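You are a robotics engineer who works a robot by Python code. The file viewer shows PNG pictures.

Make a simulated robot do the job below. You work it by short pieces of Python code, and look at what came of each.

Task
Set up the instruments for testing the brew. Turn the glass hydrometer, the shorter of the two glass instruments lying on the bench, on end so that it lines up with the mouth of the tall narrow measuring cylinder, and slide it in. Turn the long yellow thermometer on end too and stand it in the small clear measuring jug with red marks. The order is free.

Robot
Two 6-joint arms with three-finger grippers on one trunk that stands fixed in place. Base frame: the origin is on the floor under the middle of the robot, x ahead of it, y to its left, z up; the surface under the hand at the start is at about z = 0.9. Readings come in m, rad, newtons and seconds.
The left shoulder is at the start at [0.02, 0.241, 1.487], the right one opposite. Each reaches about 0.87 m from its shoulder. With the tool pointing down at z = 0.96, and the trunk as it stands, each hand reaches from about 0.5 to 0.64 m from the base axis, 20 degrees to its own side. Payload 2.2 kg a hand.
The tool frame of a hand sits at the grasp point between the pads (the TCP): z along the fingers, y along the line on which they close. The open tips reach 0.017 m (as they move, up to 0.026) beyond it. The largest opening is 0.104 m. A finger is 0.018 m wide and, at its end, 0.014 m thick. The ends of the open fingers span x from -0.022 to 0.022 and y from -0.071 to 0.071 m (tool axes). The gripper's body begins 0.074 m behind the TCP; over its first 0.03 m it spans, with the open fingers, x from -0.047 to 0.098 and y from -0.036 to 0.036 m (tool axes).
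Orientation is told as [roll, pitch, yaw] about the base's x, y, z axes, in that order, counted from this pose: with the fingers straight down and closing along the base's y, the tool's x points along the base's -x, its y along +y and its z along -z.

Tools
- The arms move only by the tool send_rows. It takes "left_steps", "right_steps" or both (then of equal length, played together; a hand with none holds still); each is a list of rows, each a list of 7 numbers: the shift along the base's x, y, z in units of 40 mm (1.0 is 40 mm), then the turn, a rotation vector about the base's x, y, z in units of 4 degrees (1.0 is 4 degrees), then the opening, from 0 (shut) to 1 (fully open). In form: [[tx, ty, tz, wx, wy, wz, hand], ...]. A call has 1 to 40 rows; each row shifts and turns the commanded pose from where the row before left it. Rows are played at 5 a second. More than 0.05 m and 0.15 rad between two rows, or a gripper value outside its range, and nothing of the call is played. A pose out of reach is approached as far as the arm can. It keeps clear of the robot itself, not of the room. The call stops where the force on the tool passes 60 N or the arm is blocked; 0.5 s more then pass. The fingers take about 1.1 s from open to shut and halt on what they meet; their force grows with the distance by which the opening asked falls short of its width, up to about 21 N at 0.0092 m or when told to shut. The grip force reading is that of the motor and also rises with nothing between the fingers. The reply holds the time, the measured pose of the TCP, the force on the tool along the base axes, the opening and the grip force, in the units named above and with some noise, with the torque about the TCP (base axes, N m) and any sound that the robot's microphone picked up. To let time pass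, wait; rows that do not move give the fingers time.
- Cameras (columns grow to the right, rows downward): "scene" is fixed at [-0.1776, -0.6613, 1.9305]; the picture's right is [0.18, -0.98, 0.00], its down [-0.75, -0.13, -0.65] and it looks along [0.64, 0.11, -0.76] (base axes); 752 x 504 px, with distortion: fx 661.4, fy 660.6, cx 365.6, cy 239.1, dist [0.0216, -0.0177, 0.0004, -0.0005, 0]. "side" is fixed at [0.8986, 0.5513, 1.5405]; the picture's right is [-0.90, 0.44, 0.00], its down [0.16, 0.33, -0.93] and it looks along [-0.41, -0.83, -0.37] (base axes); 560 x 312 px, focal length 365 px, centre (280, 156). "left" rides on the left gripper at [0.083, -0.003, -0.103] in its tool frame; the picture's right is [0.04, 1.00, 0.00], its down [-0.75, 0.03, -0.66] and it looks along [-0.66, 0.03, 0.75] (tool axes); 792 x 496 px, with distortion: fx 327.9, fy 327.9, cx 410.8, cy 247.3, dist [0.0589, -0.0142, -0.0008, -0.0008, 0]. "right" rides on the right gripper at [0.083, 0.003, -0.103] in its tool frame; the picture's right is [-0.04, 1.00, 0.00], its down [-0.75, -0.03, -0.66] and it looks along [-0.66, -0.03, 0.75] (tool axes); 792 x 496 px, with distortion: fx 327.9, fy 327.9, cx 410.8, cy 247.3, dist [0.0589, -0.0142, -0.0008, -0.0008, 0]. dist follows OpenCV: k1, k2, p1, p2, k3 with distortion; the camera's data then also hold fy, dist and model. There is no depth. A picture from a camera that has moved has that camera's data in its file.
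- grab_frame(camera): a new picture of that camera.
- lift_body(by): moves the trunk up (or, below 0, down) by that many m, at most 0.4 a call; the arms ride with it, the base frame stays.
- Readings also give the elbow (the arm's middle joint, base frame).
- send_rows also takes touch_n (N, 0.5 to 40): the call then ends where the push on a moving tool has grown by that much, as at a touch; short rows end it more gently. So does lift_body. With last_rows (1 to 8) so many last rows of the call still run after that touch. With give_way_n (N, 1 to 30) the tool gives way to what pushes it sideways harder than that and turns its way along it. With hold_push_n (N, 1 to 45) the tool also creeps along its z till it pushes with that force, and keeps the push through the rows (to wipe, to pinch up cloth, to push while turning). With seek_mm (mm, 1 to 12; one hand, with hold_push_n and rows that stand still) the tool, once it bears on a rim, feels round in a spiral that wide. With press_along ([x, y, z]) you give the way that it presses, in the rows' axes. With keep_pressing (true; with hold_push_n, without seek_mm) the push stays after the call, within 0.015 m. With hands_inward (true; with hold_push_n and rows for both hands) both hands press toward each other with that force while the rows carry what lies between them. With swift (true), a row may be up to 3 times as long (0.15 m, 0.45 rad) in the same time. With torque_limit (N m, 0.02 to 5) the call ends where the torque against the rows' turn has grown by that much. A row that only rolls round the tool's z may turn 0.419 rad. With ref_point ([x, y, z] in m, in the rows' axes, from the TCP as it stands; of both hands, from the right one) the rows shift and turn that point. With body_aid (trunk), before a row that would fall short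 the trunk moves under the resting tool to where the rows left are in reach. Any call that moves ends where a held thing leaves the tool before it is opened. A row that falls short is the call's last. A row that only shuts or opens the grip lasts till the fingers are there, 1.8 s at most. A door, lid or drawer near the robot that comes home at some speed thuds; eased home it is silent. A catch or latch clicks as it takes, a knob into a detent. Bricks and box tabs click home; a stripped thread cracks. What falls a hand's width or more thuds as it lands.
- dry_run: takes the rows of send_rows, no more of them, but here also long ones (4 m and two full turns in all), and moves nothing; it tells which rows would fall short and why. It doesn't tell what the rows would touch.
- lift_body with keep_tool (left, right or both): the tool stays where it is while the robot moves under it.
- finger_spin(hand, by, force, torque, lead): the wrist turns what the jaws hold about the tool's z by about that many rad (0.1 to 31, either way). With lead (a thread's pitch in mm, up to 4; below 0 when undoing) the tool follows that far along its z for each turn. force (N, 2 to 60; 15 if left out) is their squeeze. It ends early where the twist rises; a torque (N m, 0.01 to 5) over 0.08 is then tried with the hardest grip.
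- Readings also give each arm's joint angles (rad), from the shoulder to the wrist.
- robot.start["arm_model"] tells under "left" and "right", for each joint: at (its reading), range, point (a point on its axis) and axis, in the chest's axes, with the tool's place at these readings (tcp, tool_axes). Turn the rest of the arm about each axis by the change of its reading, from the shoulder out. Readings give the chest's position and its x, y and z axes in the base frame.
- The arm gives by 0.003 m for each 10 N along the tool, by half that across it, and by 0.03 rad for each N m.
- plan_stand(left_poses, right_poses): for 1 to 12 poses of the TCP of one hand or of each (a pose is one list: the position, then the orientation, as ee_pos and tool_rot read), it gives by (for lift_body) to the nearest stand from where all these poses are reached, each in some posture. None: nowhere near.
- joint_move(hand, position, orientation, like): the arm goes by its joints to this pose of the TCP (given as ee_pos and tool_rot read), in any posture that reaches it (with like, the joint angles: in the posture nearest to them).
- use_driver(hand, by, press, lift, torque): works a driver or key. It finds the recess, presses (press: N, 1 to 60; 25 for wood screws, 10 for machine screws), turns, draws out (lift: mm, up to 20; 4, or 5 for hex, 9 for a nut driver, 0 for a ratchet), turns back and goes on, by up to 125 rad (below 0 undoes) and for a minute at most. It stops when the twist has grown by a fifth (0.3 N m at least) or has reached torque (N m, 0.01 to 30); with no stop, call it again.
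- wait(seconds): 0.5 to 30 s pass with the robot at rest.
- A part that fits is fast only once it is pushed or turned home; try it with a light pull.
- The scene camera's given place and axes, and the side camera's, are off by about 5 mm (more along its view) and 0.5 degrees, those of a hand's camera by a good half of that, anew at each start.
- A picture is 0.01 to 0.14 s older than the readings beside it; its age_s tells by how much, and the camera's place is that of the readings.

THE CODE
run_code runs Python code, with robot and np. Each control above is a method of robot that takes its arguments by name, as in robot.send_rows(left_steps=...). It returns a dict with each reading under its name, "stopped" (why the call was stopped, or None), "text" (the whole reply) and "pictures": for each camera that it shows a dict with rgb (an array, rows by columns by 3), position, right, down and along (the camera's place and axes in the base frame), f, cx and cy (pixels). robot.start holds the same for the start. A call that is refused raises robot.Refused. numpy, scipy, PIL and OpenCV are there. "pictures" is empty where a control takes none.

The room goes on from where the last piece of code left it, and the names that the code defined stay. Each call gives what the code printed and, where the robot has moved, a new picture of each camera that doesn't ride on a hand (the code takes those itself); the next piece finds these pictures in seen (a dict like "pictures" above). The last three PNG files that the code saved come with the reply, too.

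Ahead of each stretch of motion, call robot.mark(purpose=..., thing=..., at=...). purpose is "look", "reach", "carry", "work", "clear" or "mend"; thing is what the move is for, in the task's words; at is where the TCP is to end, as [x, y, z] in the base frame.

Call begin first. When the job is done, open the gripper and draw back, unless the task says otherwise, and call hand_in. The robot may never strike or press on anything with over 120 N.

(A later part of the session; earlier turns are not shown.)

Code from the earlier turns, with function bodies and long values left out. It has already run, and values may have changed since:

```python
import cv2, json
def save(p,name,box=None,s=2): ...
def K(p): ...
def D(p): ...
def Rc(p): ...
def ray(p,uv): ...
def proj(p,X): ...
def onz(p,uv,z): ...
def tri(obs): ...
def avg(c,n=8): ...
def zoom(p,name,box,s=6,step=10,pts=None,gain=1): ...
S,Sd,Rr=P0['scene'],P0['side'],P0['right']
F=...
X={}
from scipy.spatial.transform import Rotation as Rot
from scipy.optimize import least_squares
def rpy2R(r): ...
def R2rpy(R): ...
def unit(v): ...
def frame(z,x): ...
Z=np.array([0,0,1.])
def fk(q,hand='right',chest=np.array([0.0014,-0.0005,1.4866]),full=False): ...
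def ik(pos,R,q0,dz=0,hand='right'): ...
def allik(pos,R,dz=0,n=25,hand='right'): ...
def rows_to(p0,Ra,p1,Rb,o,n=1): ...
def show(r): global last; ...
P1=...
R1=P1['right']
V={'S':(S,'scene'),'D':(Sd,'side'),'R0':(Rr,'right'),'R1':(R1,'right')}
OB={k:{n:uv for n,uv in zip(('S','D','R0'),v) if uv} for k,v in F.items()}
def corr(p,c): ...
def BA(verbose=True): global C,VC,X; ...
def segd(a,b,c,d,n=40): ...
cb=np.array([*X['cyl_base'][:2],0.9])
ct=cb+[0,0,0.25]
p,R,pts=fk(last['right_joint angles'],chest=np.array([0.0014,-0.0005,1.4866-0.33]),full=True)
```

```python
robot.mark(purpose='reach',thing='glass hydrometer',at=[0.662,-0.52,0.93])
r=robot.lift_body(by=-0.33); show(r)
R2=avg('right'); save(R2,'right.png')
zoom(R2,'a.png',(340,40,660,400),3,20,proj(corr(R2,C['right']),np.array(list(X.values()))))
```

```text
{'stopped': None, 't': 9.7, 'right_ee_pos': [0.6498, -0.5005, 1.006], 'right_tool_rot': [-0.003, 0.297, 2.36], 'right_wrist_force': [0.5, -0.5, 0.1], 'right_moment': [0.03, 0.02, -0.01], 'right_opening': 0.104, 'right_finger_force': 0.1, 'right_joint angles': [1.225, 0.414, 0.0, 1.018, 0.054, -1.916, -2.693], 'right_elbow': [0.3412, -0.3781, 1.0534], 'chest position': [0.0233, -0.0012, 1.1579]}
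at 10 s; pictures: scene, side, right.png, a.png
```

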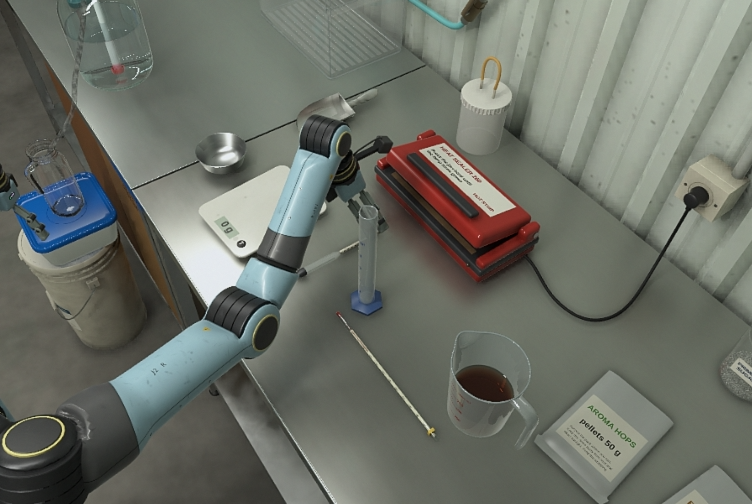

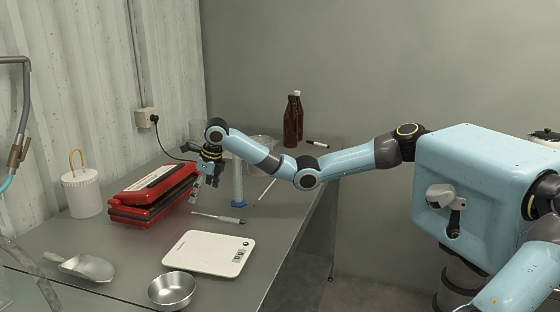

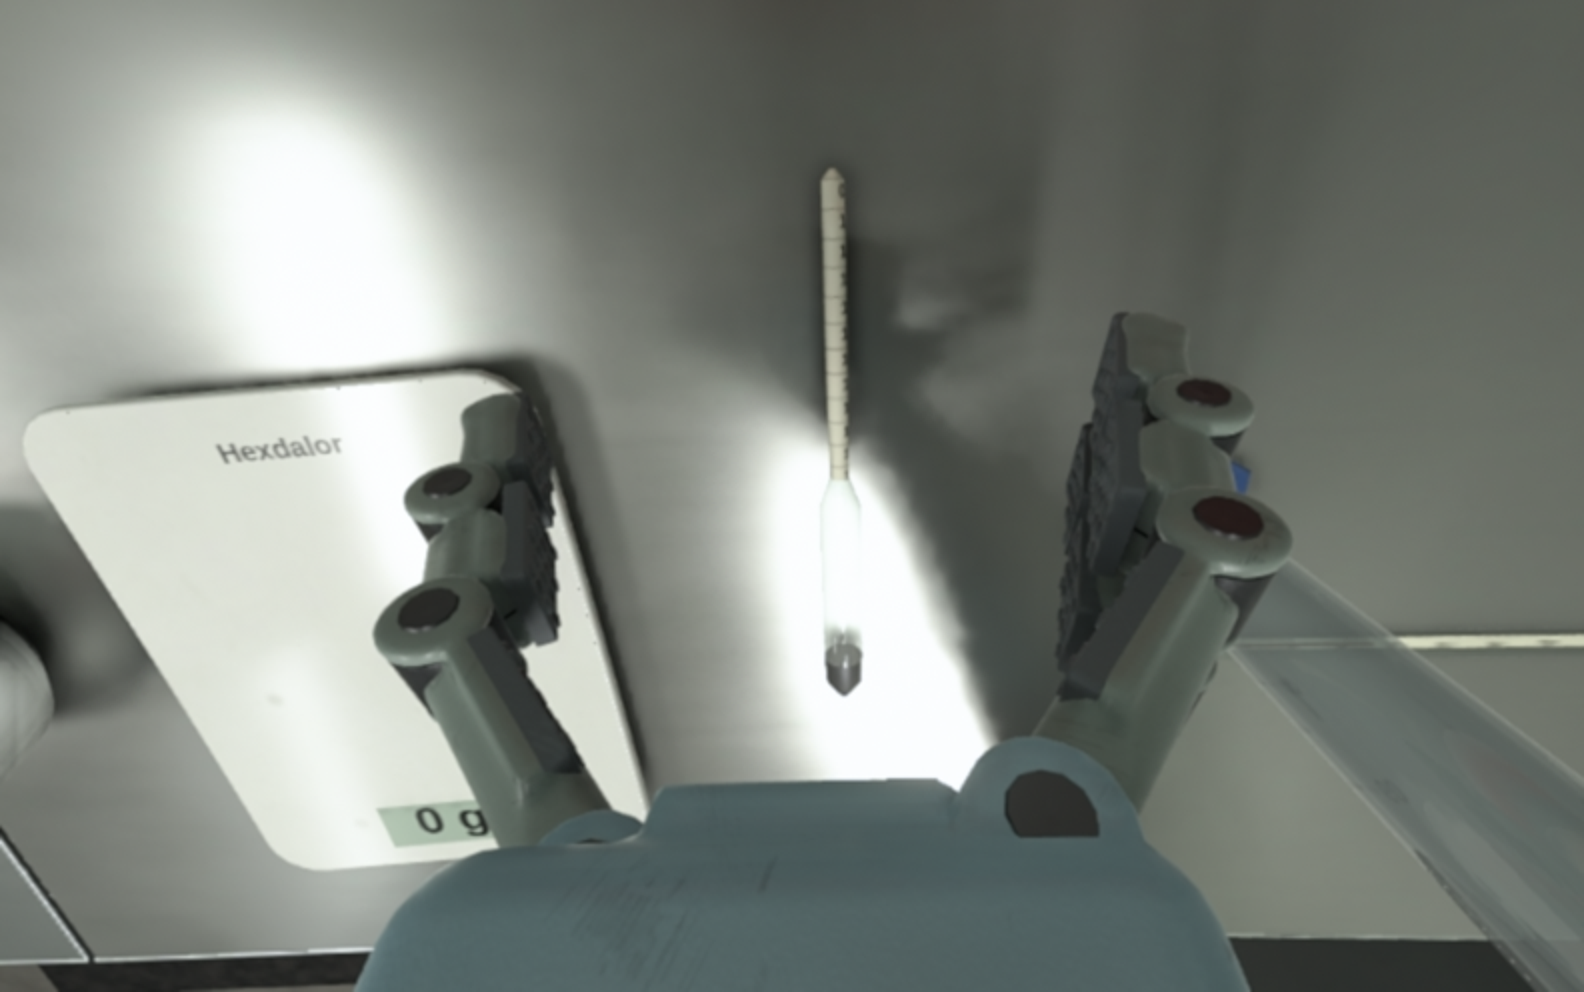

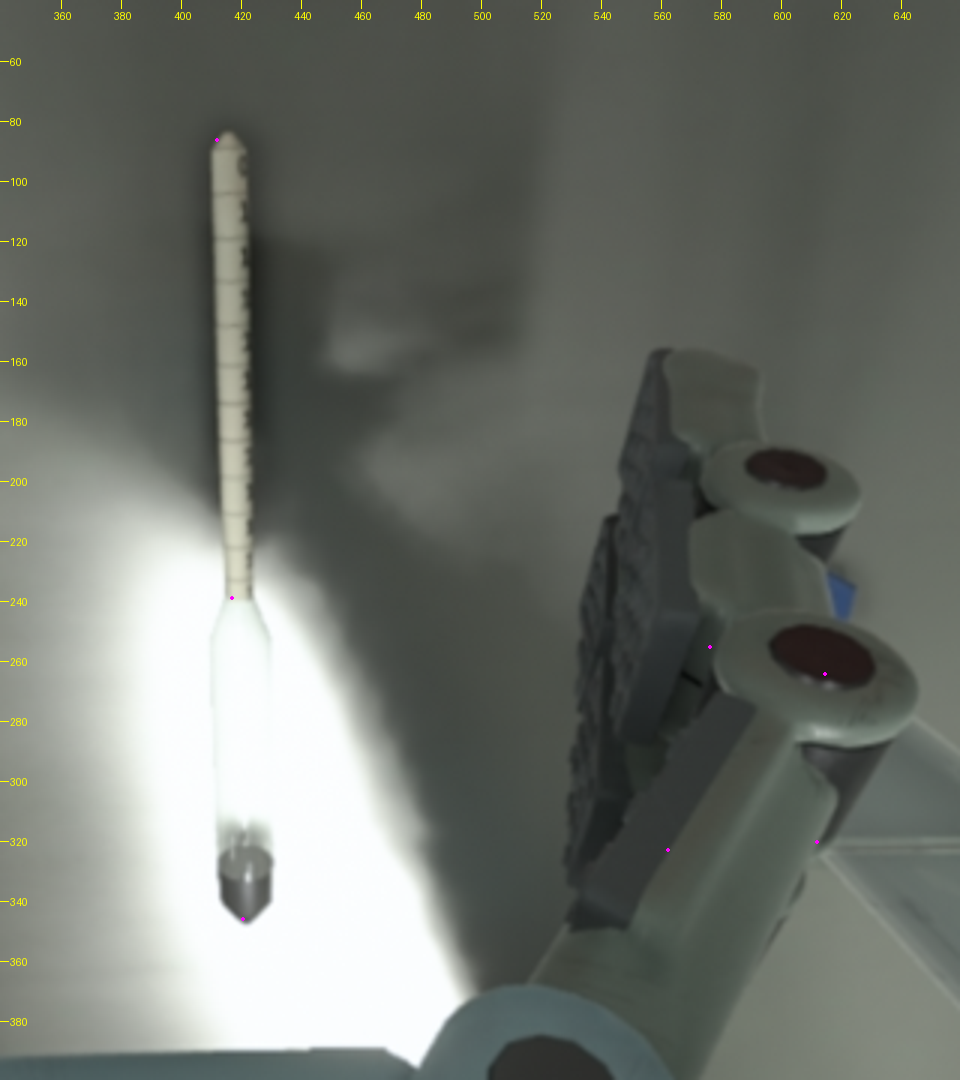

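```python
print(r['text'])
zoom(R2,'a.png',(395,70,440,360),4,20); zoom(R2,'b.png',(120,330,250,430),8)
V['R2']=(R2,'right')
OB['hy_tip']['R2']=(421.6,347.7);OB['hy_top']['R2']=(415.6,83.5);OB['hy_neck']['R2']=(419.1,239.3)
OB['spot']['R2']=(137,349.3);OB['zero']['R2']=(214.3,409.7)
BA()
u=unit([*(X['hy_tip']-X['hy_top'])[:2],0]);print(u,np.linalg.norm(X['hy_tip']-X['hy_top']))
p=VC['R2']
for (a_,b_,v) in [(409.8,421.7,100),(409.3,430,260),(412.3,430.3,330)]: print(np.linalg.norm(onz(p,(a_,v),.907)-onz(p,(b_,v),.907)))
```

```text
t: 9.7
left_ee_pos: [0.6106, 0.2411, 0.8282]
left_tool_rot: [0.003, 0.051, -0.001]
left_wrist_force: [-0.2, -0.3, -0.8]
left_moment: [0.05, 0.01, 0.01]
left_opening: 0.1041
left_finger_force: 0.1
left_joint angles: [0.92, 0.0, 0.0, 1.122, -0.002, -2.009, -0.002]
left_elbow: [0.3166, 0.2392, 0.9484]
right_ee_pos: [0.6498, -0.5005, 1.006]
right_tool_rot: [-0.003, 0.297, 2.36]
right_wrist_force: [0.5, -0.5, 0.1]
right_moment: [0.03, 0.02, -0.01]
right_opening: 0.104
right_finger_force: 0.1
right_joint angles: [1.225, 0.414, 0.0, 1.018, 0.054, -1.916, -2.693]
right_elbow: [0.3412, -0.3781, 1.0534]
trunk travel left (down, up): [-0.349, 0.393]
chest position: [0.0233, -0.0012, 1.1579]
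chest axes: [[0.9965, 0.0, -0.0839], [0.0, 1.0, 0.0001], [0.0839, -0.0001, 0.9965]]
{'scene': array([-0.0019,  0.0002,  0.009 , -0.0102,  0.0064, -0.0088]), 'side': array([ 0.0009, -0.0003,  0.004 ,  0.0026,  0.005 , -0.0019]), 'right': array([ 0.0008,  0.0007, -0.0007,  0.0006,  0.0088,  0.0028])}
hy_tip [ 0.544  -0.403   0.9093] [0.0008 0.0007 0.0037] {'S': (-0.3, -0.0), 'D': (0.3, -0.1), 'R0': (0.5, 0.6), 'R1': (0.1, 0.1), 'R2': (0.3, -0.2)}
hy_neck [ 0.6151 -0.4737  0.9103] [0.0008 0.0006 0.0038] {'S': (-0.3, -0.1), 'D': (-0.1, 0.1), 'R0': (-0.4, -0.0), 'R1': (0.0, 0.1), 'R2': (-0.0, -0.0)}
hy_top [ 0.6859 -0.5443  0.9085] [0.0009 0.0007 0.004 ] {'S': (0.7, -0.1), 'D': (0.3, 0.0), 'R0': (-0.4, -0.2), 'R1': (0.2, -0.3), 'R2': (-0.3, 0.3)}
cyl_top [ 0.5165 -0.545   1.1479] [0.0012 0.0008 0.0037] {'S': (-0.1, 0.1), 'D': (-0.1, -0.0), 'R0': (-0.0, 0.1)}
cyl_base [ 0.516  -0.5448  0.9036] [0.0009 0.0008 0.004 ] {'S': (0.1, 0.1), 'D': (0.1, -0.3), 'R0': (0.1, -0.0), 'R1': (-0.1, -0.1)}
th_bulb [ 0.4751 -0.5004  0.9067] [0.0009 0.0008 0.0039] {'S': (0.3, 0.4), 'D': (0.0, -0.0), 'R0': (0.3, 0.4), 'R1': (0.2, 0.2)}
th_n [ 0.4474 -0.5294  0.9052] [0.001  0.001  0.0041] {'S': (0.1, -0.6), 'D': (-0.4, 0.3), 'R0': (0.0, -0.6)}
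th_collar [ 0.2821 -0.6934  0.9087] [0.0015 0.0015 0.0041] {'S': (-0.4, 0.0), 'D': (0.0, -0.0), 'R1': (0.2, -0.3)}
btn [ 0.592  -0.2824  0.9189] [0.001  0.0008 0.0038] {'S': (-0.1, 0.2), 'D': (-0.1, 0.0), 'R0': (-0.1, 0.2), 'R1': (-0.0, 0.1)}
zero [ 0.6361 -0.235   0.9185] [0.001  0.0009 0.0037] {'S': (-0.0, -0.0), 'D': (0.0, 0.0), 'R0': (-0.0, -0.1), 'R1': (0.1, -0.1), 'R2': (-0.0, 0.0)}
spot [ 0.7148 -0.2531  0.9177] [0.0011 0.001  0.0036] {'S': (-0.0, 0.3), 'D': (-0.1, 0.0), 'R0': (-0.2, 0.0), 'R1': (-0.0, 0.1), 'R2': (-0.1, 0.0)}
spout [ 0.39   -0.7133  1.0457] [0.0016 0.0018 0.0042] {'S': (0.5, -1.8), 'R0': (0.5, -1.7), 'R1': (-0.1, -0.6)}
[-0.7084  0.7059  0.    ] 0.20020353258434678
0.007315994393986078
0.015701446695022252
0.015067537589489298
at 10 s; pictures: a.png, b.png
```

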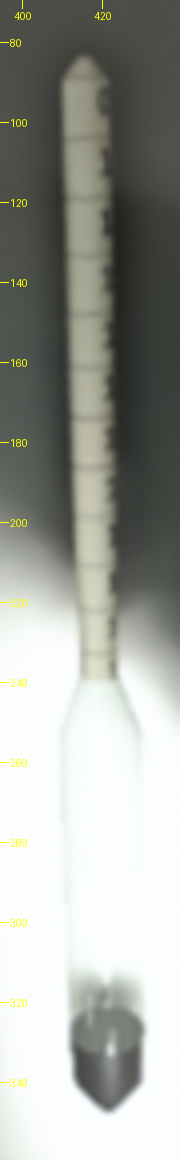

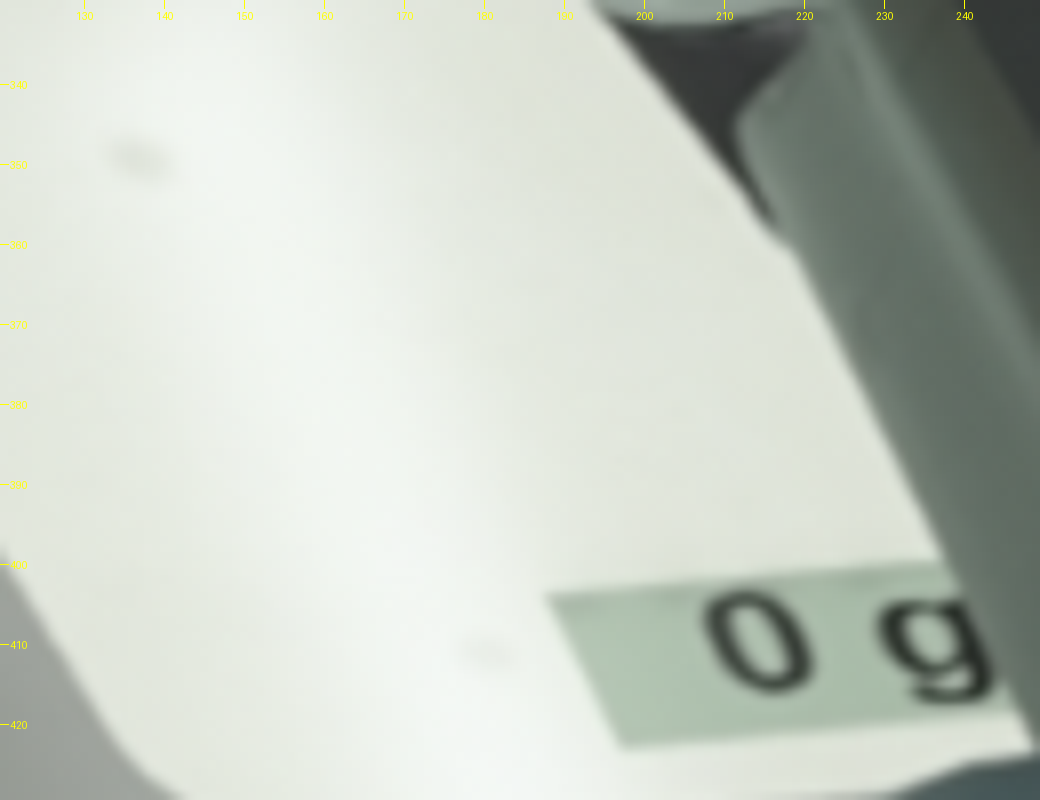

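```python
def chest_of(r): return np.array(r['chest position']),np.array(r['chest axes']).T
CH=chest_of(last); C0=np.array([0.0014,-0.0005,1.4866])
def FK(q,ch=None):
    c,A=ch or CH; p,R,pts=fk(q,chest=np.zeros(3),full=True); return A@p+c,A@R,pts@A.T+c
def IK(p,R,q,ch=None):
    c,A=ch or CH; return ik(A.T@(p-c)+C0,A.T@R,q)
def ALL(p,R,ch=None,n=20):
    c,A=ch or CH; return allik(A.T@(p-c)+C0,A.T@R,0,n)
qc=np.array(last['right_joint angles']); print(FK(qc)[0])
for s in (0.013,0.018,0.025):
  for a in (6,8,10,12,14):
    ar=np.radians(a); R=frame(-Z*np.cos(ar)-u*np.sin(ar),-u)
    t=X['hy_top']+u*s; t[2]=0.901+0.022*np.sin(ar); p=t-0.026*R[:,2]
    q,e=IK(p,R,qc); pts=FK(q)[2]; print(s,a,q.round(2),round(e,4),np.linalg.norm(p-.212*R[:,2]-pts[1]).round(4))
```

```text
[ 0.6514 -0.5009  1.0079]
0.013 6 [ 1.53  0.42  0.    0.18  0.01 -1.51 -2.77] 0.0086 0.6753
0.013 8 [ 1.53  0.42  0.    0.18 -0.   -1.5  -2.77] 0.0033 0.6676
0.013 10 [ 1.43  0.42  0.    0.37  0.02 -1.57 -2.76] 0.0 0.6599
0.013 12 [ 1.34  0.42  0.    0.54  0.05 -1.63 -2.74] 0.0 0.6524
0.013 14 [ 1.28  0.42  0.    0.65  0.06 -1.65 -2.73] 0.0 0.6449
0.018 6 [ 1.53  0.42  0.    0.18  0.01 -1.52 -2.77] 0.0054 0.6706
0.018 8 [ 1.53  0.41  0.    0.18 -0.   -1.51 -2.77] 0.0001 0.6629
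0.018 10 [ 1.37  0.42  0.    0.49  0.05 -1.63 -2.75] 0.0 0.6553
0.018 12 [ 1.3   0.42  0.    0.61  0.06 -1.67 -2.73] 0.0 0.6477
0.018 14 [ 1.25  0.42  0.    0.71  0.07 -1.68 -2.72] 0.0 0.6402
0.025 6 [ 1.53  0.42  0.    0.18  0.01 -1.54 -2.77] 0.0009 0.6641
0.025 8 [ 1.38  0.42  0.    0.46  0.06 -1.66 -2.75] 0.0 0.6564
0.025 10 [ 1.31  0.42  0.    0.6   0.07 -1.69 -2.73] 0.0 0.6488
0.025 12 [ 1.26  0.42  0.    0.7   0.08 -1.71 -2.72] 0.0 0.6412
0.025 14 [ 1.22  0.43  0.    0.78  0.08 -1.72 -2.71] 0.0 0.6338
at 10 s; pictures: none, as the robot has not moved
```

```python
def pose(r=None):
    r=r or last; return np.array(r['right_ee_pos']),rpy2R(r['right_tool_rot'])
def ease(n):
    t=np.linspace(0,1,n+1); return t*t*(3-2*t)
def line(p0,Ra,p1,Rb,n,e=True):
    w=Rot.from_matrix(Rb@Ra.T).as_rotvec(); ts=ease(n) if e else np.linspace(0,1,n+1)
    return [(p0+(p1-p0)*t,Rot.from_rotvec(w*t).as_matrix()@Ra) for t in ts]
def torows(path,o):
    o=np.broadcast_to(o,len(path)-1)
    return [[*map(float,(b[0]-a[0])/0.04),*map(float,np.degrees(Rot.from_matrix(b[1]@a[1].T).as_rotvec())/4),float(oo)] for a,b,oo in zip(path,path[1:],o)]
ar=np.radians(11); Rg=frame(-Z*np.cos(ar)-u*np.sin(ar),-u)
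t=X['hy_top']+u*0.018; t[2]=0.901+0.022*np.sin(ar); gT=t-0.026*Rg[:,2]; print(gT,R2rpy(Rg))
rows=torows(line(*pose(),gT+Z*0.014,Rg,7),0.22)
d=robot.dry_run(right_steps=rows); print(d['text'])
if 'short' not in d['text']:
    robot.mark(purpose='reach',thing='glass hydrometer',at=gT.tolist())
    show(robot.send_rows(right_steps=rows))
    R3=avg('right'); save(R3,'right.png')
    p,R=pose()
    pts=[p+R@[x,0.0115,z] for x in (-.022,-.004,.004,.022) for z in (0.026,0)]+[p+R@[x,-0.0115,z] for x in (-.009,.009) for z in (0.026,0)]
    zoom(R3,'a.png',(310,90,530,400),4,20,proj(corr(R3,C['right']),np.array(pts+[X[k] for k in ('hy_tip','hy_neck','hy_top')])))
```

```text
[ 0.6696 -0.5281  0.9307] [0.    0.192 2.358]
every row is in reach
{'stopped': None, 't': 11.4, 'right_ee_pos': [0.6705, -0.5264, 0.9453], 'right_tool_rot': [0.005, 0.192, 2.364], 'right_wrist_force': [0.4, -0.4, 0.3], 'right_moment': [0.0, -0.01, 0.01], 'right_opening': 0.0232, 'right_finger_force': 0.0, 'right_joint angles': [1.374, 0.417, 0.0, 0.531, 0.037, -1.667, -2.749], 'right_elbow': [0.3544, -0.3814, 1.1003], 'chest position': [0.0233, -0.0012, 1.1579]}
{"right joints allow a turn about the tool's z of": [5.76, -0.175]}
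at 11 s; pictures: scene, side, right.png, a.png
```

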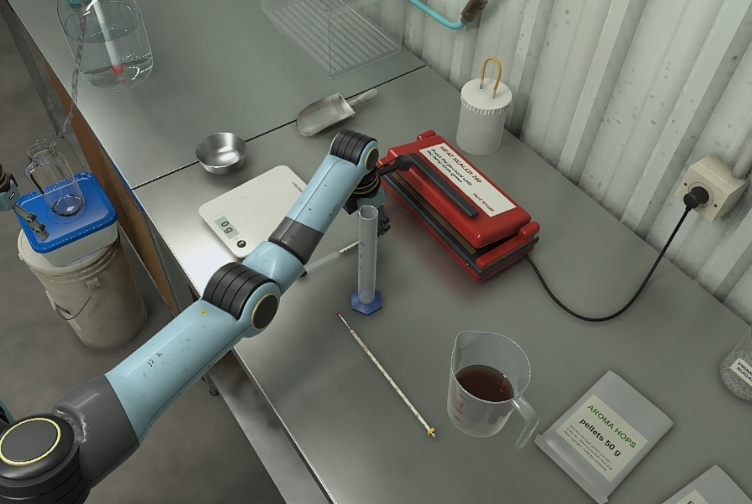

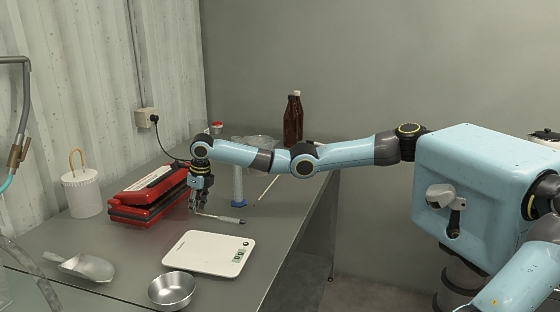

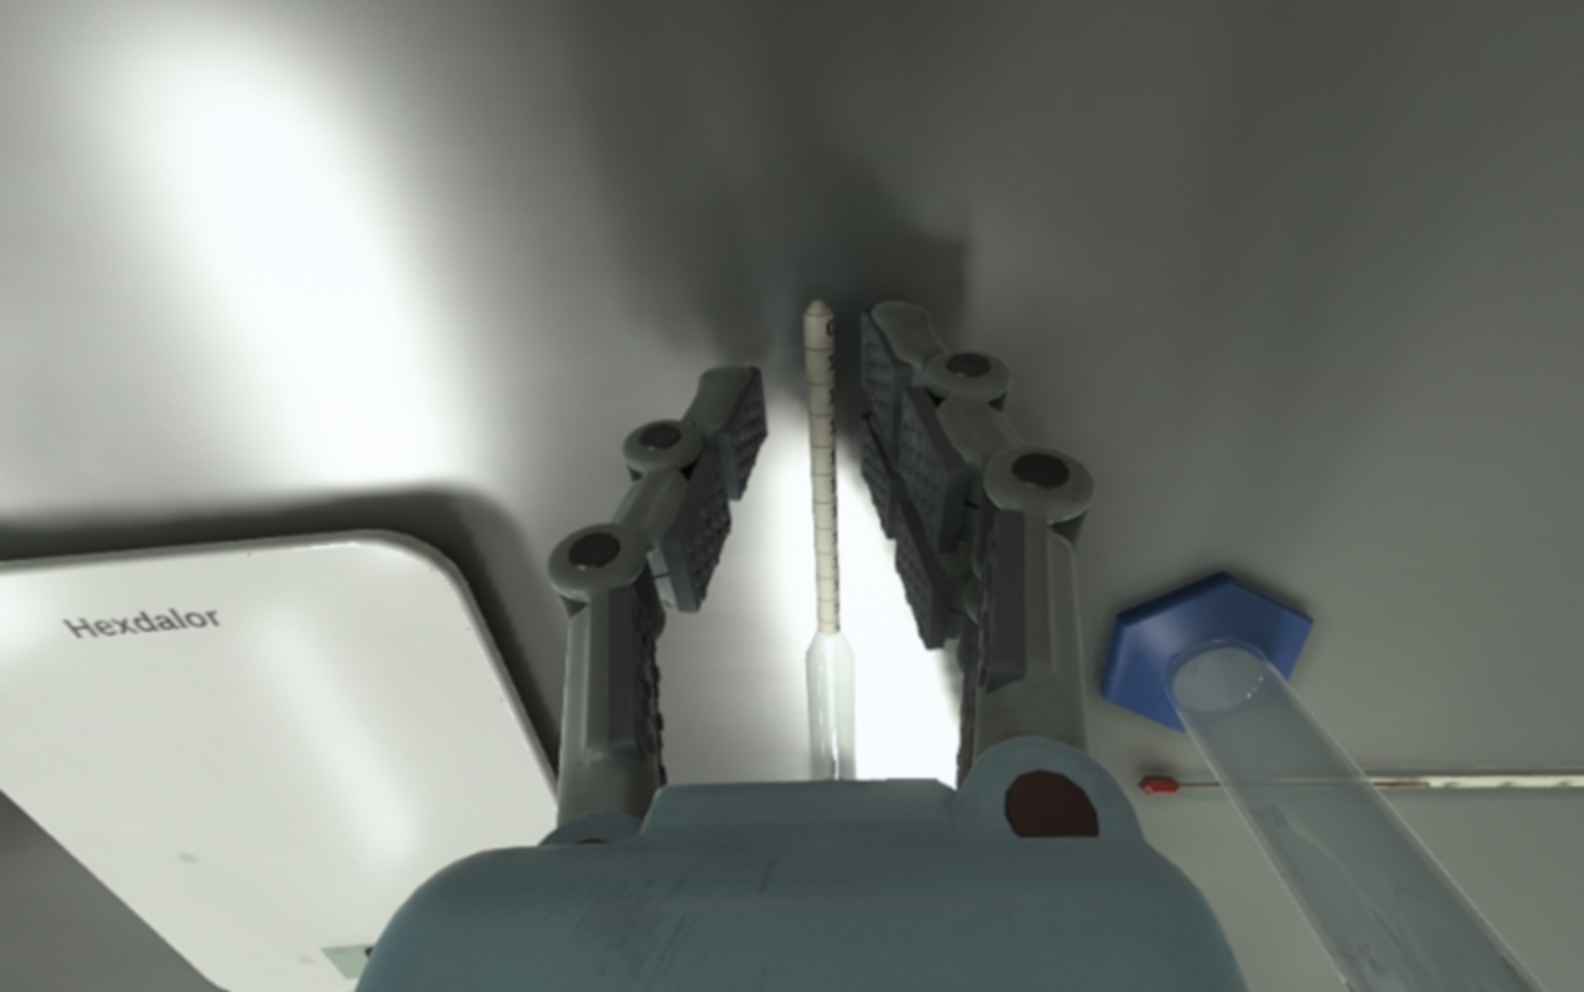

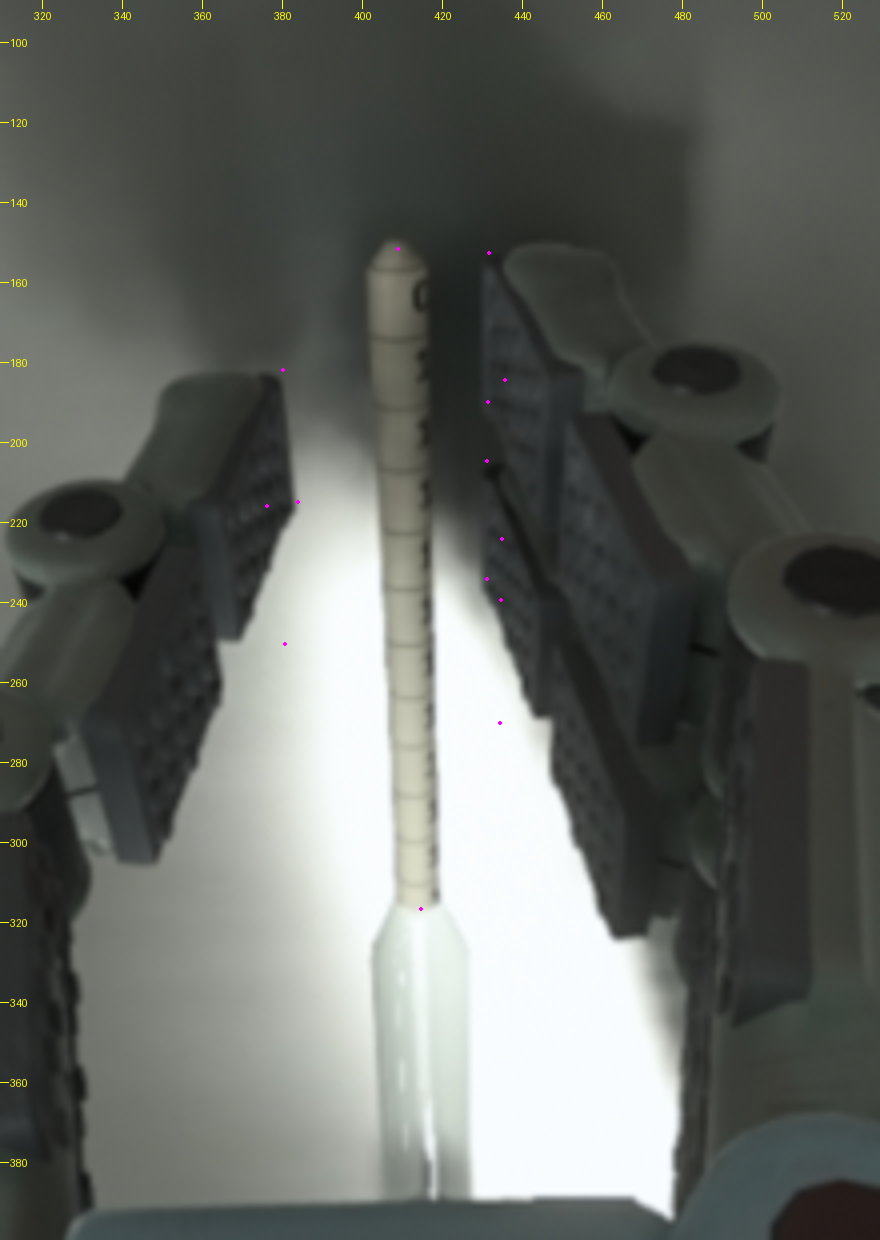

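```python
ar=np.radians(8.5); Rg=frame(-Z*np.cos(ar)-u*np.sin(ar),-u)
t=X['hy_top']+u*0.023; t[2]=0.900+0.022*np.sin(ar); gT=t-0.025*Rg[:,2]; print(gT,R2rpy(Rg))
path=line(*pose(),gT+Z*0.004,Rg,3,False)+line(gT+Z*0.004,Rg,gT-Z*0.003,Rg,6,False)[1:]
rows=torows(path,0.15)
d=robot.dry_run(right_steps=rows); print(d['text'])
if 'short' not in d['text']:
    robot.mark(purpose='reach',thing='glass hydrometer',at=gT.tolist())
    show(robot.send_rows(right_steps=rows,touch_n=2.5))
    R4=avg('right')
    p,R=pose()
    print([R.T@(X[k]-p) for k in ('hy_top','hy_neck')])
    pts=[p+R@[x,0.0078,z] for x in (-.022,-.004,.004,.022) for z in (0.025,)]+[p+R@[x,-0.0078,z] for x in (-.009,.009) for z in (0.025,)]
    zoom(R4,'a.png',(310,90,530,400),4,20,proj(corr(R4,C['right']),np.array(pts+[X[k] for k in ('hy_tip','hy_neck','hy_top')])),1.5)
```

```text
[ 0.6669 -0.5255  0.928 ] [0.     0.1484 2.358 ]
every row is in reach
{'stopped': "stopped in row 8 (right hand): the force on the tool changed by as much as was asked; the commanded pose now lies on the row's line, as far along as the tool got", 't': 13.6, 'right_ee_pos': [0.6679, -0.5271, 0.9294], 'right_tool_rot': [-0.003, 0.149, 2.355], 'right_wrist_force': [0.3, 0.6, -1.0], 'right_moment': [0.01, -0.04, -0.02], 'right_opening': 0.0159, 'right_finger_force': 0.0, 'right_joint angles': [1.395, 0.422, 0.0, 0.44, 0.052, -1.632, -2.751], 'right_elbow': [0.3517, -0.3804, 1.1066], 'chest position': [0.0233, -0.0012, 1.1579]}
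{"right joints allow a turn about the tool's z of": [5.76, -0.175], 'stopped in row 8 (right hand)': "the force on the tool changed by as much as was asked; the commanded pose now lies on the row's line, as far along as the tool got"}
[array([ 0.0215, -0.0005,  0.0244]), array([-0.0771, -0.0003,  0.0077])]
at 14 s; pictures: scene, side, a.png
```

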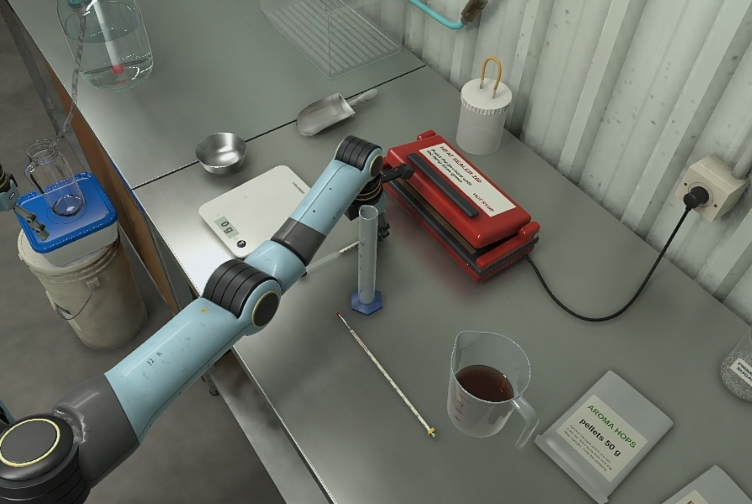

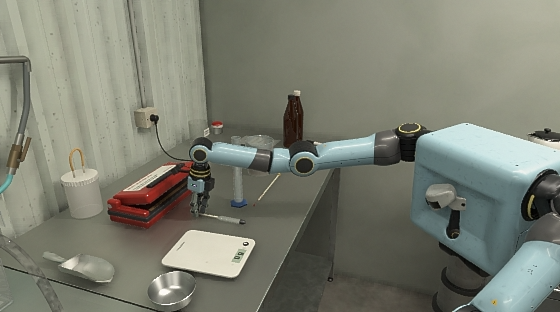

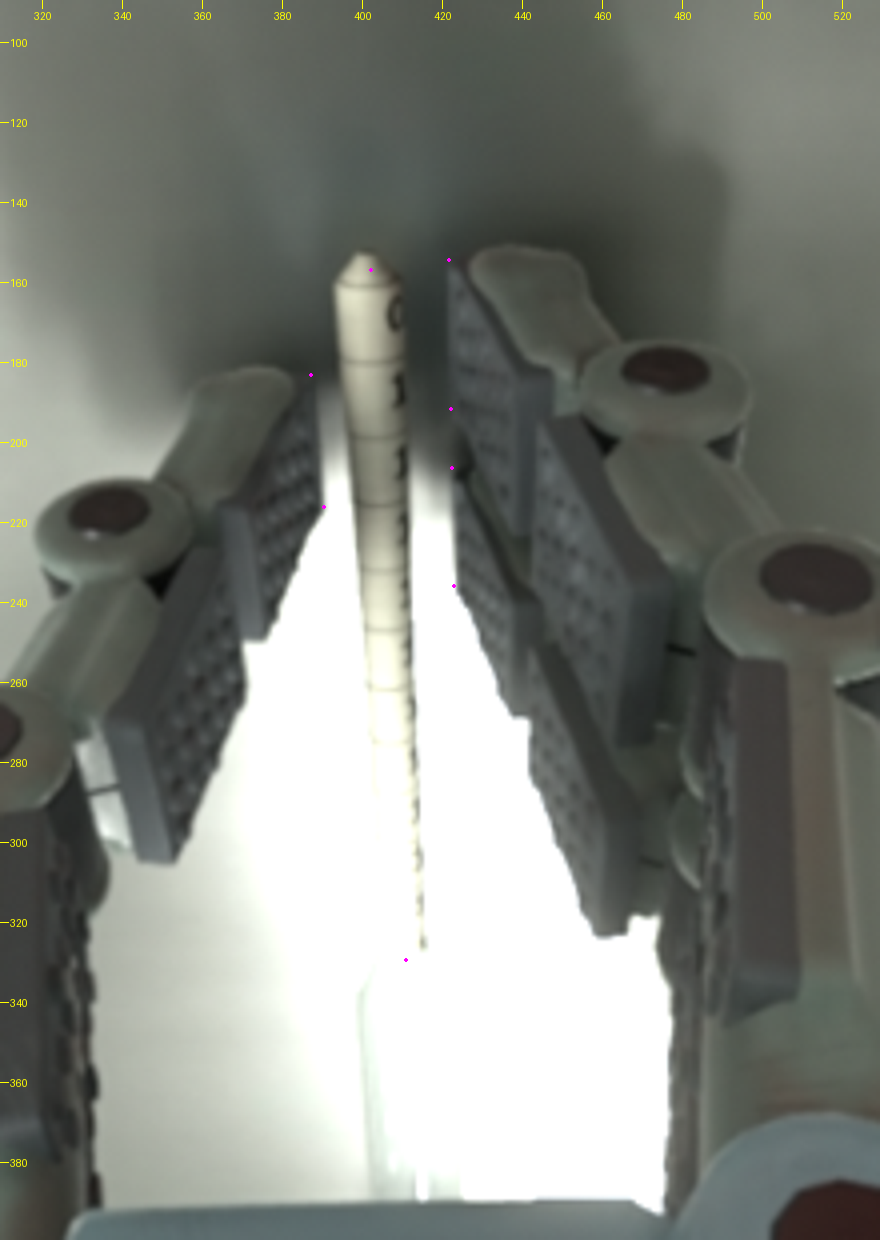

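```python
show(robot.send_rows(right_steps=[[0,0,-0.02,0,0,0,0],[0,0,0,0,0,0,0],[0,0,0,0,0,0,0]]))
R5=avg('right');p,R=pose()
print([R.T@(X[k]-p) for k in ('hy_top','hy_neck')])
zoom(R5,'a.png',(310,90,530,400),4,20,proj(corr(R5,C['right']),np.array([X[k] for k in ('hy_tip','hy_neck','hy_top')])),1.0)
```

```text
{'stopped': None, 't': 14.5, 'right_ee_pos': [0.6655, -0.527, 0.9277], 'right_tool_rot': [-0.003, 0.149, 2.355], 'right_wrist_force': [0.4, -0.3, 0.8], 'right_moment': [-0.01, -0.02, -0.01], 'right_opening': 0.0078, 'right_finger_force': 20.4, 'right_joint angles': [1.391, 0.424, 0.0, 0.445, 0.054, -1.634, -2.751], 'right_elbow': [0.3526, -0.3848, 1.1048], 'chest position': [0.0233, -0.0012, 1.1579]}
{'left_mean force': [0.11, -0.39, 0.06], 'right_mean force': [-0.2, -0.29, 0.03], "right joints allow a turn about the tool's z of": [5.76, -0.175]}
[array([ 0.0235, -0.0021,  0.023 ]), array([-0.0752, -0.0019,  0.0063])]
at 15 s; pictures: scene, side, a.png
```

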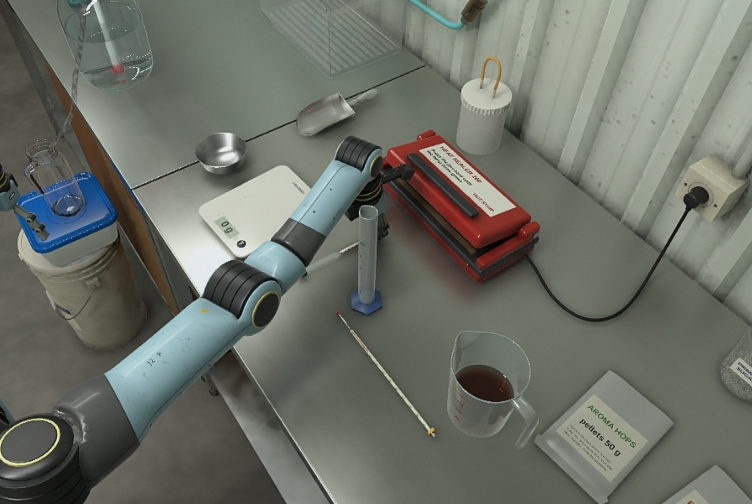

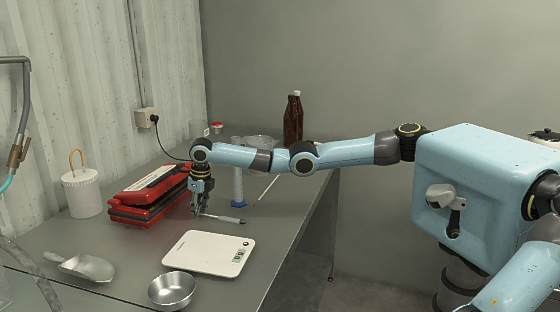

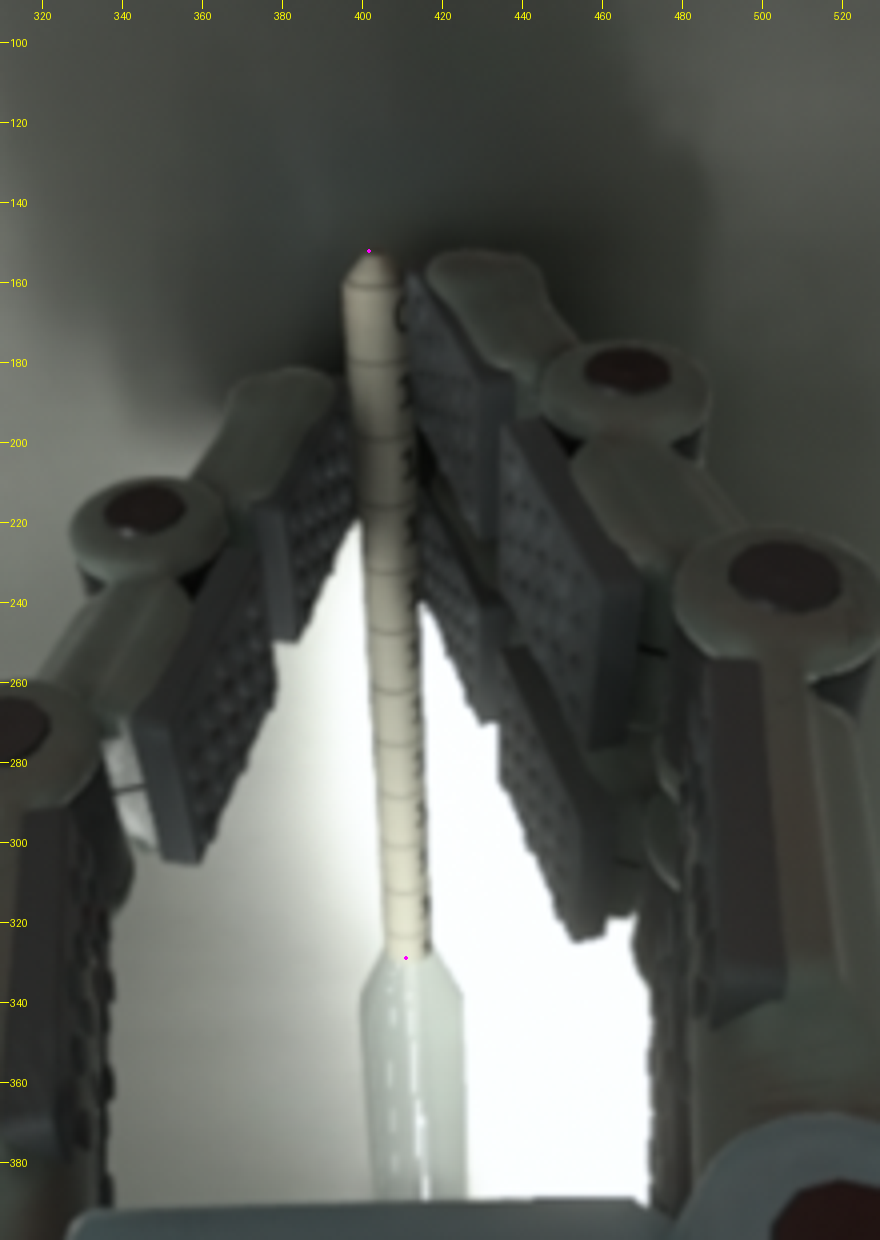

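```python
CH=chest_of(last); qc=np.array(last['right_joint angles'])
pg,Rgm=pose()
topT=np.array([0.0225,0,0.0235]); dT=unit([-0.989,0,-0.148]); tipT=topT+0.2*dT
cyl=np.array([0.5162,-0.5449,1.148])
def upright(psi,dT):
    h=np.array([np.cos(psi),np.sin(psi),0])
    A=frame(dT,[0,0,1]); B=frame(-Z,h); return B@A.T
for name,ch in [('now',CH),('-0.2',(C0+[0,0,-0.2],np.eye(3))),('-0.1',(C0+[0,0,-0.1],np.eye(3)))]:
    for psi in (-45,-60,-75,-90):
        R=upright(np.radians(psi),dT)
        for zt in (1.17,0.995):
            p=np.array([*cyl[:2],zt])-R@tipT
            for q in ALL(p,R,ch,14):
                if q[5]<0: print(name,psi,zt,q.round(2),FK(q,ch)[2][3].round(2))
```

```text
now -45 1.17 [ 0.98  0.76  0.    2.12 -0.19 -1.53 -2.71] [ 0.26 -0.48  1.03]
now -45 1.17 [ 0.12  2.38  0.    2.12  0.45 -1.27 -1.14] [ 0.07 -0.48  1.41]
now -45 0.995 [ 0.33  0.98  0.    2.24 -0.38 -1.38 -2.12] [ 0.12 -0.53  0.98]
now -45 0.995 [-0.29  2.17  0.    2.24  0.07 -1.6  -0.91] [ 0.14 -0.53  1.32]
now -60 1.17 [ 1.06  0.46  0.    2.01 -0.68 -1.5  -2.88] [ 0.32 -0.39  1.01]
now -60 0.995 [ 0.53  0.54  0.    2.13 -0.78 -1.41 -2.45] [ 0.2  -0.42  0.9 ]
now -75 1.17 [ 1.12  0.28  0.    1.84 -1.09 -1.43 -2.85] [ 0.34 -0.34  1.02]
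now -75 0.995 [ 0.66  0.32  0.    1.95 -1.15 -1.41 -2.49] [ 0.25 -0.35  0.9 ]
now -90 1.17 [ 1.2   0.2   0.    1.6  -1.43 -1.44 -2.71] [ 0.36 -0.31  1.04]
now -90 0.995 [ 0.79  0.22  0.    1.71 -1.45 -1.49 -2.41] [ 0.28 -0.32  0.92]
-0.2 -45 1.17 [ 0.47  0.84  0.    2.17 -0.35 -1.36 -2.35] [ 0.15 -0.5   1.1 ]
-0.2 -45 1.17 [-0.31  2.3   0.    2.17  0.21 -1.49 -0.88] [ 0.12 -0.5   1.5 ]
-0.2 -45 0.995 [ 0.06  0.7   0.    2.07 -0.74 -1.11 -1.98] [ 0.07 -0.46  1.03]
-0.2 -45 0.995 [-0.9   2.44  0.    2.07  0.13 -1.74 -0.42] [ 0.25 -0.46  1.43]
-0.2 -60 1.17 [ 0.62  0.48  0.    2.05 -0.77 -1.39 -2.57] [ 0.22 -0.4   1.06]
-0.2 -60 0.995 [ 0.23  0.42  0.    1.95 -1.02 -1.2  -2.13] [ 0.12 -0.38  0.99]
-0.2 -75 1.17 [ 0.73  0.29  0.    1.86 -1.15 -1.39 -2.56] [ 0.26 -0.34  1.06]
-0.2 -75 0.995 [ 0.39  0.26  0.    1.76 -1.3  -1.32 -2.12] [ 0.17 -0.33  0.99]
-0.2 -90 1.17 [ 0.84  0.21  0.    1.61 -1.46 -1.46 -2.45] [ 0.29 -0.31  1.09]
-0.2 -90 0.995 [ 0.55  0.19  0.    1.51 -1.51 -1.49 -2.05] [ 0.22 -0.31  1.02]
-0.1 -45 1.17 [ 0.19  0.8   0.    2.15 -0.55 -1.23 -2.12] [ 0.1  -0.49  1.16]
-0.1 -45 1.17 [-0.63  2.34  0.    2.15  0.11 -1.65 -0.64] [ 0.19 -0.49  1.56]
-0.1 -45 0.995 [-0.04  0.54  0.    1.88 -1.03 -0.93 -1.75] [ 0.04 -0.42  1.09]
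-0.1 -60 1.17 [ 0.37  0.47  0.    2.03 -0.89 -1.29 -2.32] [ 0.16 -0.4   1.11]
-0.1 -60 0.995 [ 0.12  0.34  0.    1.77 -1.23 -1.09 -1.84] [ 0.09 -0.36  1.07]
-0.1 -75 1.17 [ 0.51  0.29  0.    1.84 -1.22 -1.35 -2.32] [ 0.21 -0.34  1.11]
-0.1 -75 0.995 [ 0.29  0.22  0.    1.58 -1.42 -1.28 -1.84] [ 0.14 -0.32  1.07]
-0.1 -90 1.17 [ 0.65  0.2   0.    1.59 -1.49 -1.48 -2.24] [ 0.25 -0.31  1.14]
-0.1 -90 0.995 [ 0.47  0.16  0.    1.32 -1.56 -1.5  -1.78] [ 0.2 -0.3  1.1]
at 15 s; pictures: none, as the robot has not moved
```

```python
def check(path,q,ch=None,every=2):
    for i,(p,R) in enumerate(path):
        q,e=IK(p,R,q,ch); pts=FK(q,ch)[2]; el=pts[3]
        cb=np.array([*cyl[:2],.9])
        if i%every==0 or e>1e-4 or i==len(path)-1: print(i,p.round(3),q.round(2),'err',round(e,4),'elbow',el.round(2),'edge',round((0.71-el[0]+el[1])/1.414,2),'cyl',round(min(segd(pts[3],pts[5],cb,cyl),segd(pts[5],p,cb,cyl)),3))
    return q
tip0=pg+Rgm@tipT; ax=np.cross(u,-Z)
n=10; path=[]
for t in np.linspace(0,1,n+1):
    e=t*t*(3-2*t)
    R=Rot.from_rotvec(ax*np.radians(30)*e**1.3).as_matrix()@Rgm
    tp=tip0+Z*0.055*e+np.array([0.0,0.01,0])*e
    path.append((tp-R@tipT,R))
check(path,qc)
rows=torows(path,0); d=robot.dry_run(right_steps=rows); print(d['text'])
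```

```text
0 [ 0.666 -0.527  0.928] [ 1.37  0.42  0.    0.48  0.06 -1.65 -2.75] err 0.0 elbow [ 0.35 -0.38  1.1 ] edge -0.02 cyl 0.085
2 [ 0.665 -0.526  0.938] [ 1.33  0.43  0.    0.59  0.07 -1.7  -2.74] err 0.0 elbow [ 0.35 -0.38  1.08] edge -0.02 cyl 0.087
4 [ 0.662 -0.52   0.97 ] [ 1.23  0.43  0.    0.87  0.06 -1.79 -2.71] err 0.0 elbow [ 0.34 -0.38  1.06] edge -0.01 cyl 0.096
6 [ 0.656 -0.511  1.014] [ 1.15  0.42  0.    1.15  0.01 -1.85 -2.68] err 0.0 elbow [ 0.33 -0.38  1.03] edge -0.0 cyl 0.115
8 [ 0.647 -0.499  1.051] [ 1.09  0.41  0.    1.36 -0.06 -1.87 -2.68] err 0.0 elbow [ 0.33 -0.38  1.01] edge 0.0 cyl 0.124
10 [ 0.642 -0.493  1.067] [ 1.07  0.39  0.    1.45 -0.1  -1.87 -2.69] err 0.0 elbow [ 0.32 -0.37  1.01] edge 0.01 cyl 0.125
every row is in reach
at 15 s; pictures: scene, side
```

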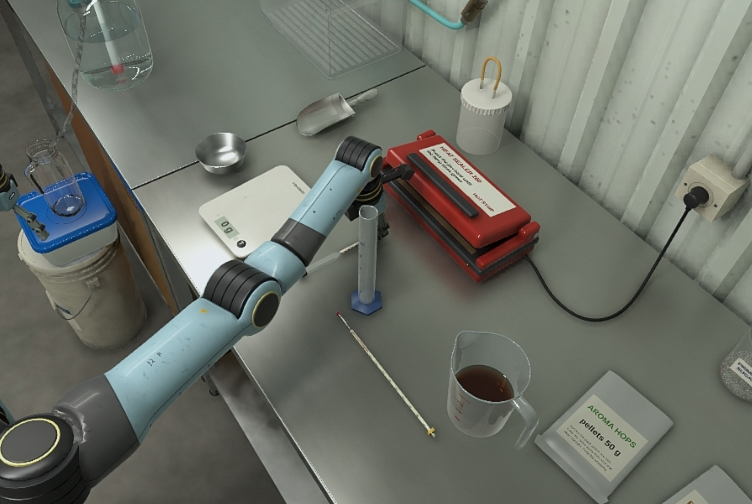

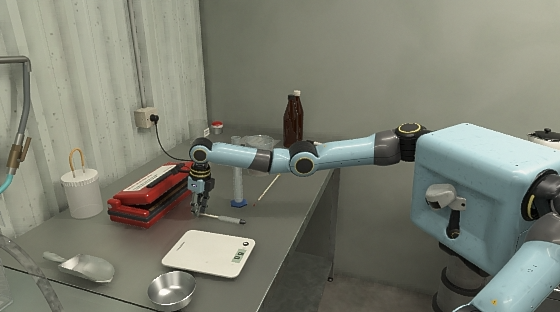

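```python
Ru=upright(np.radians(-60),dT); pin=np.array([*cyl[:2],0.995])-Ru@tipT
robot.mark(purpose='carry',thing='glass hydrometer',at=pin.tolist())
show(robot.send_rows(right_steps=rows))
R6=avg('right');p,R=pose()
hp=np.array([p+R@(topT+s*dT) for s in (0,0.1,0.2)])
zoom(R6,'a.png',(310,90,530,400),4,20,proj(corr(R6,C['right']),hp),1.0)
D6=avg('side'); zoom(D6,'b.png',(170,110,310,240),8,10,proj(corr(D6,C['side']),hp))
```

```text
{'stopped': 'stopped in row 9 (right hand): the held thing left the tool; the commanded pose is now the measured one', 't': 16.6, 'right_ee_pos': [0.6438, -0.4957, 1.06], 'right_tool_rot': [-0.004, 0.644, 2.359], 'right_wrist_force': [0.2, -0.5, 0.2], 'right_moment': [0.0, 0.0, 0.05], 'right_opening': 0.0, 'right_finger_force': 16.4, 'right_joint angles': [1.084, 0.4, 0.0, 1.408, -0.084, -1.868, -2.686], 'right_elbow': [0.3273, -0.3754, 1.012], 'chest position': [0.0232, -0.0011, 1.1579]}
{"right joints allow a turn about the tool's z of": [5.585, -0.175], 'stopped in row 9 (right hand)': 'the held thing left the tool; the commanded pose is now the measured one'}
at 17 s; pictures: scene, side, a.png, b.png
```

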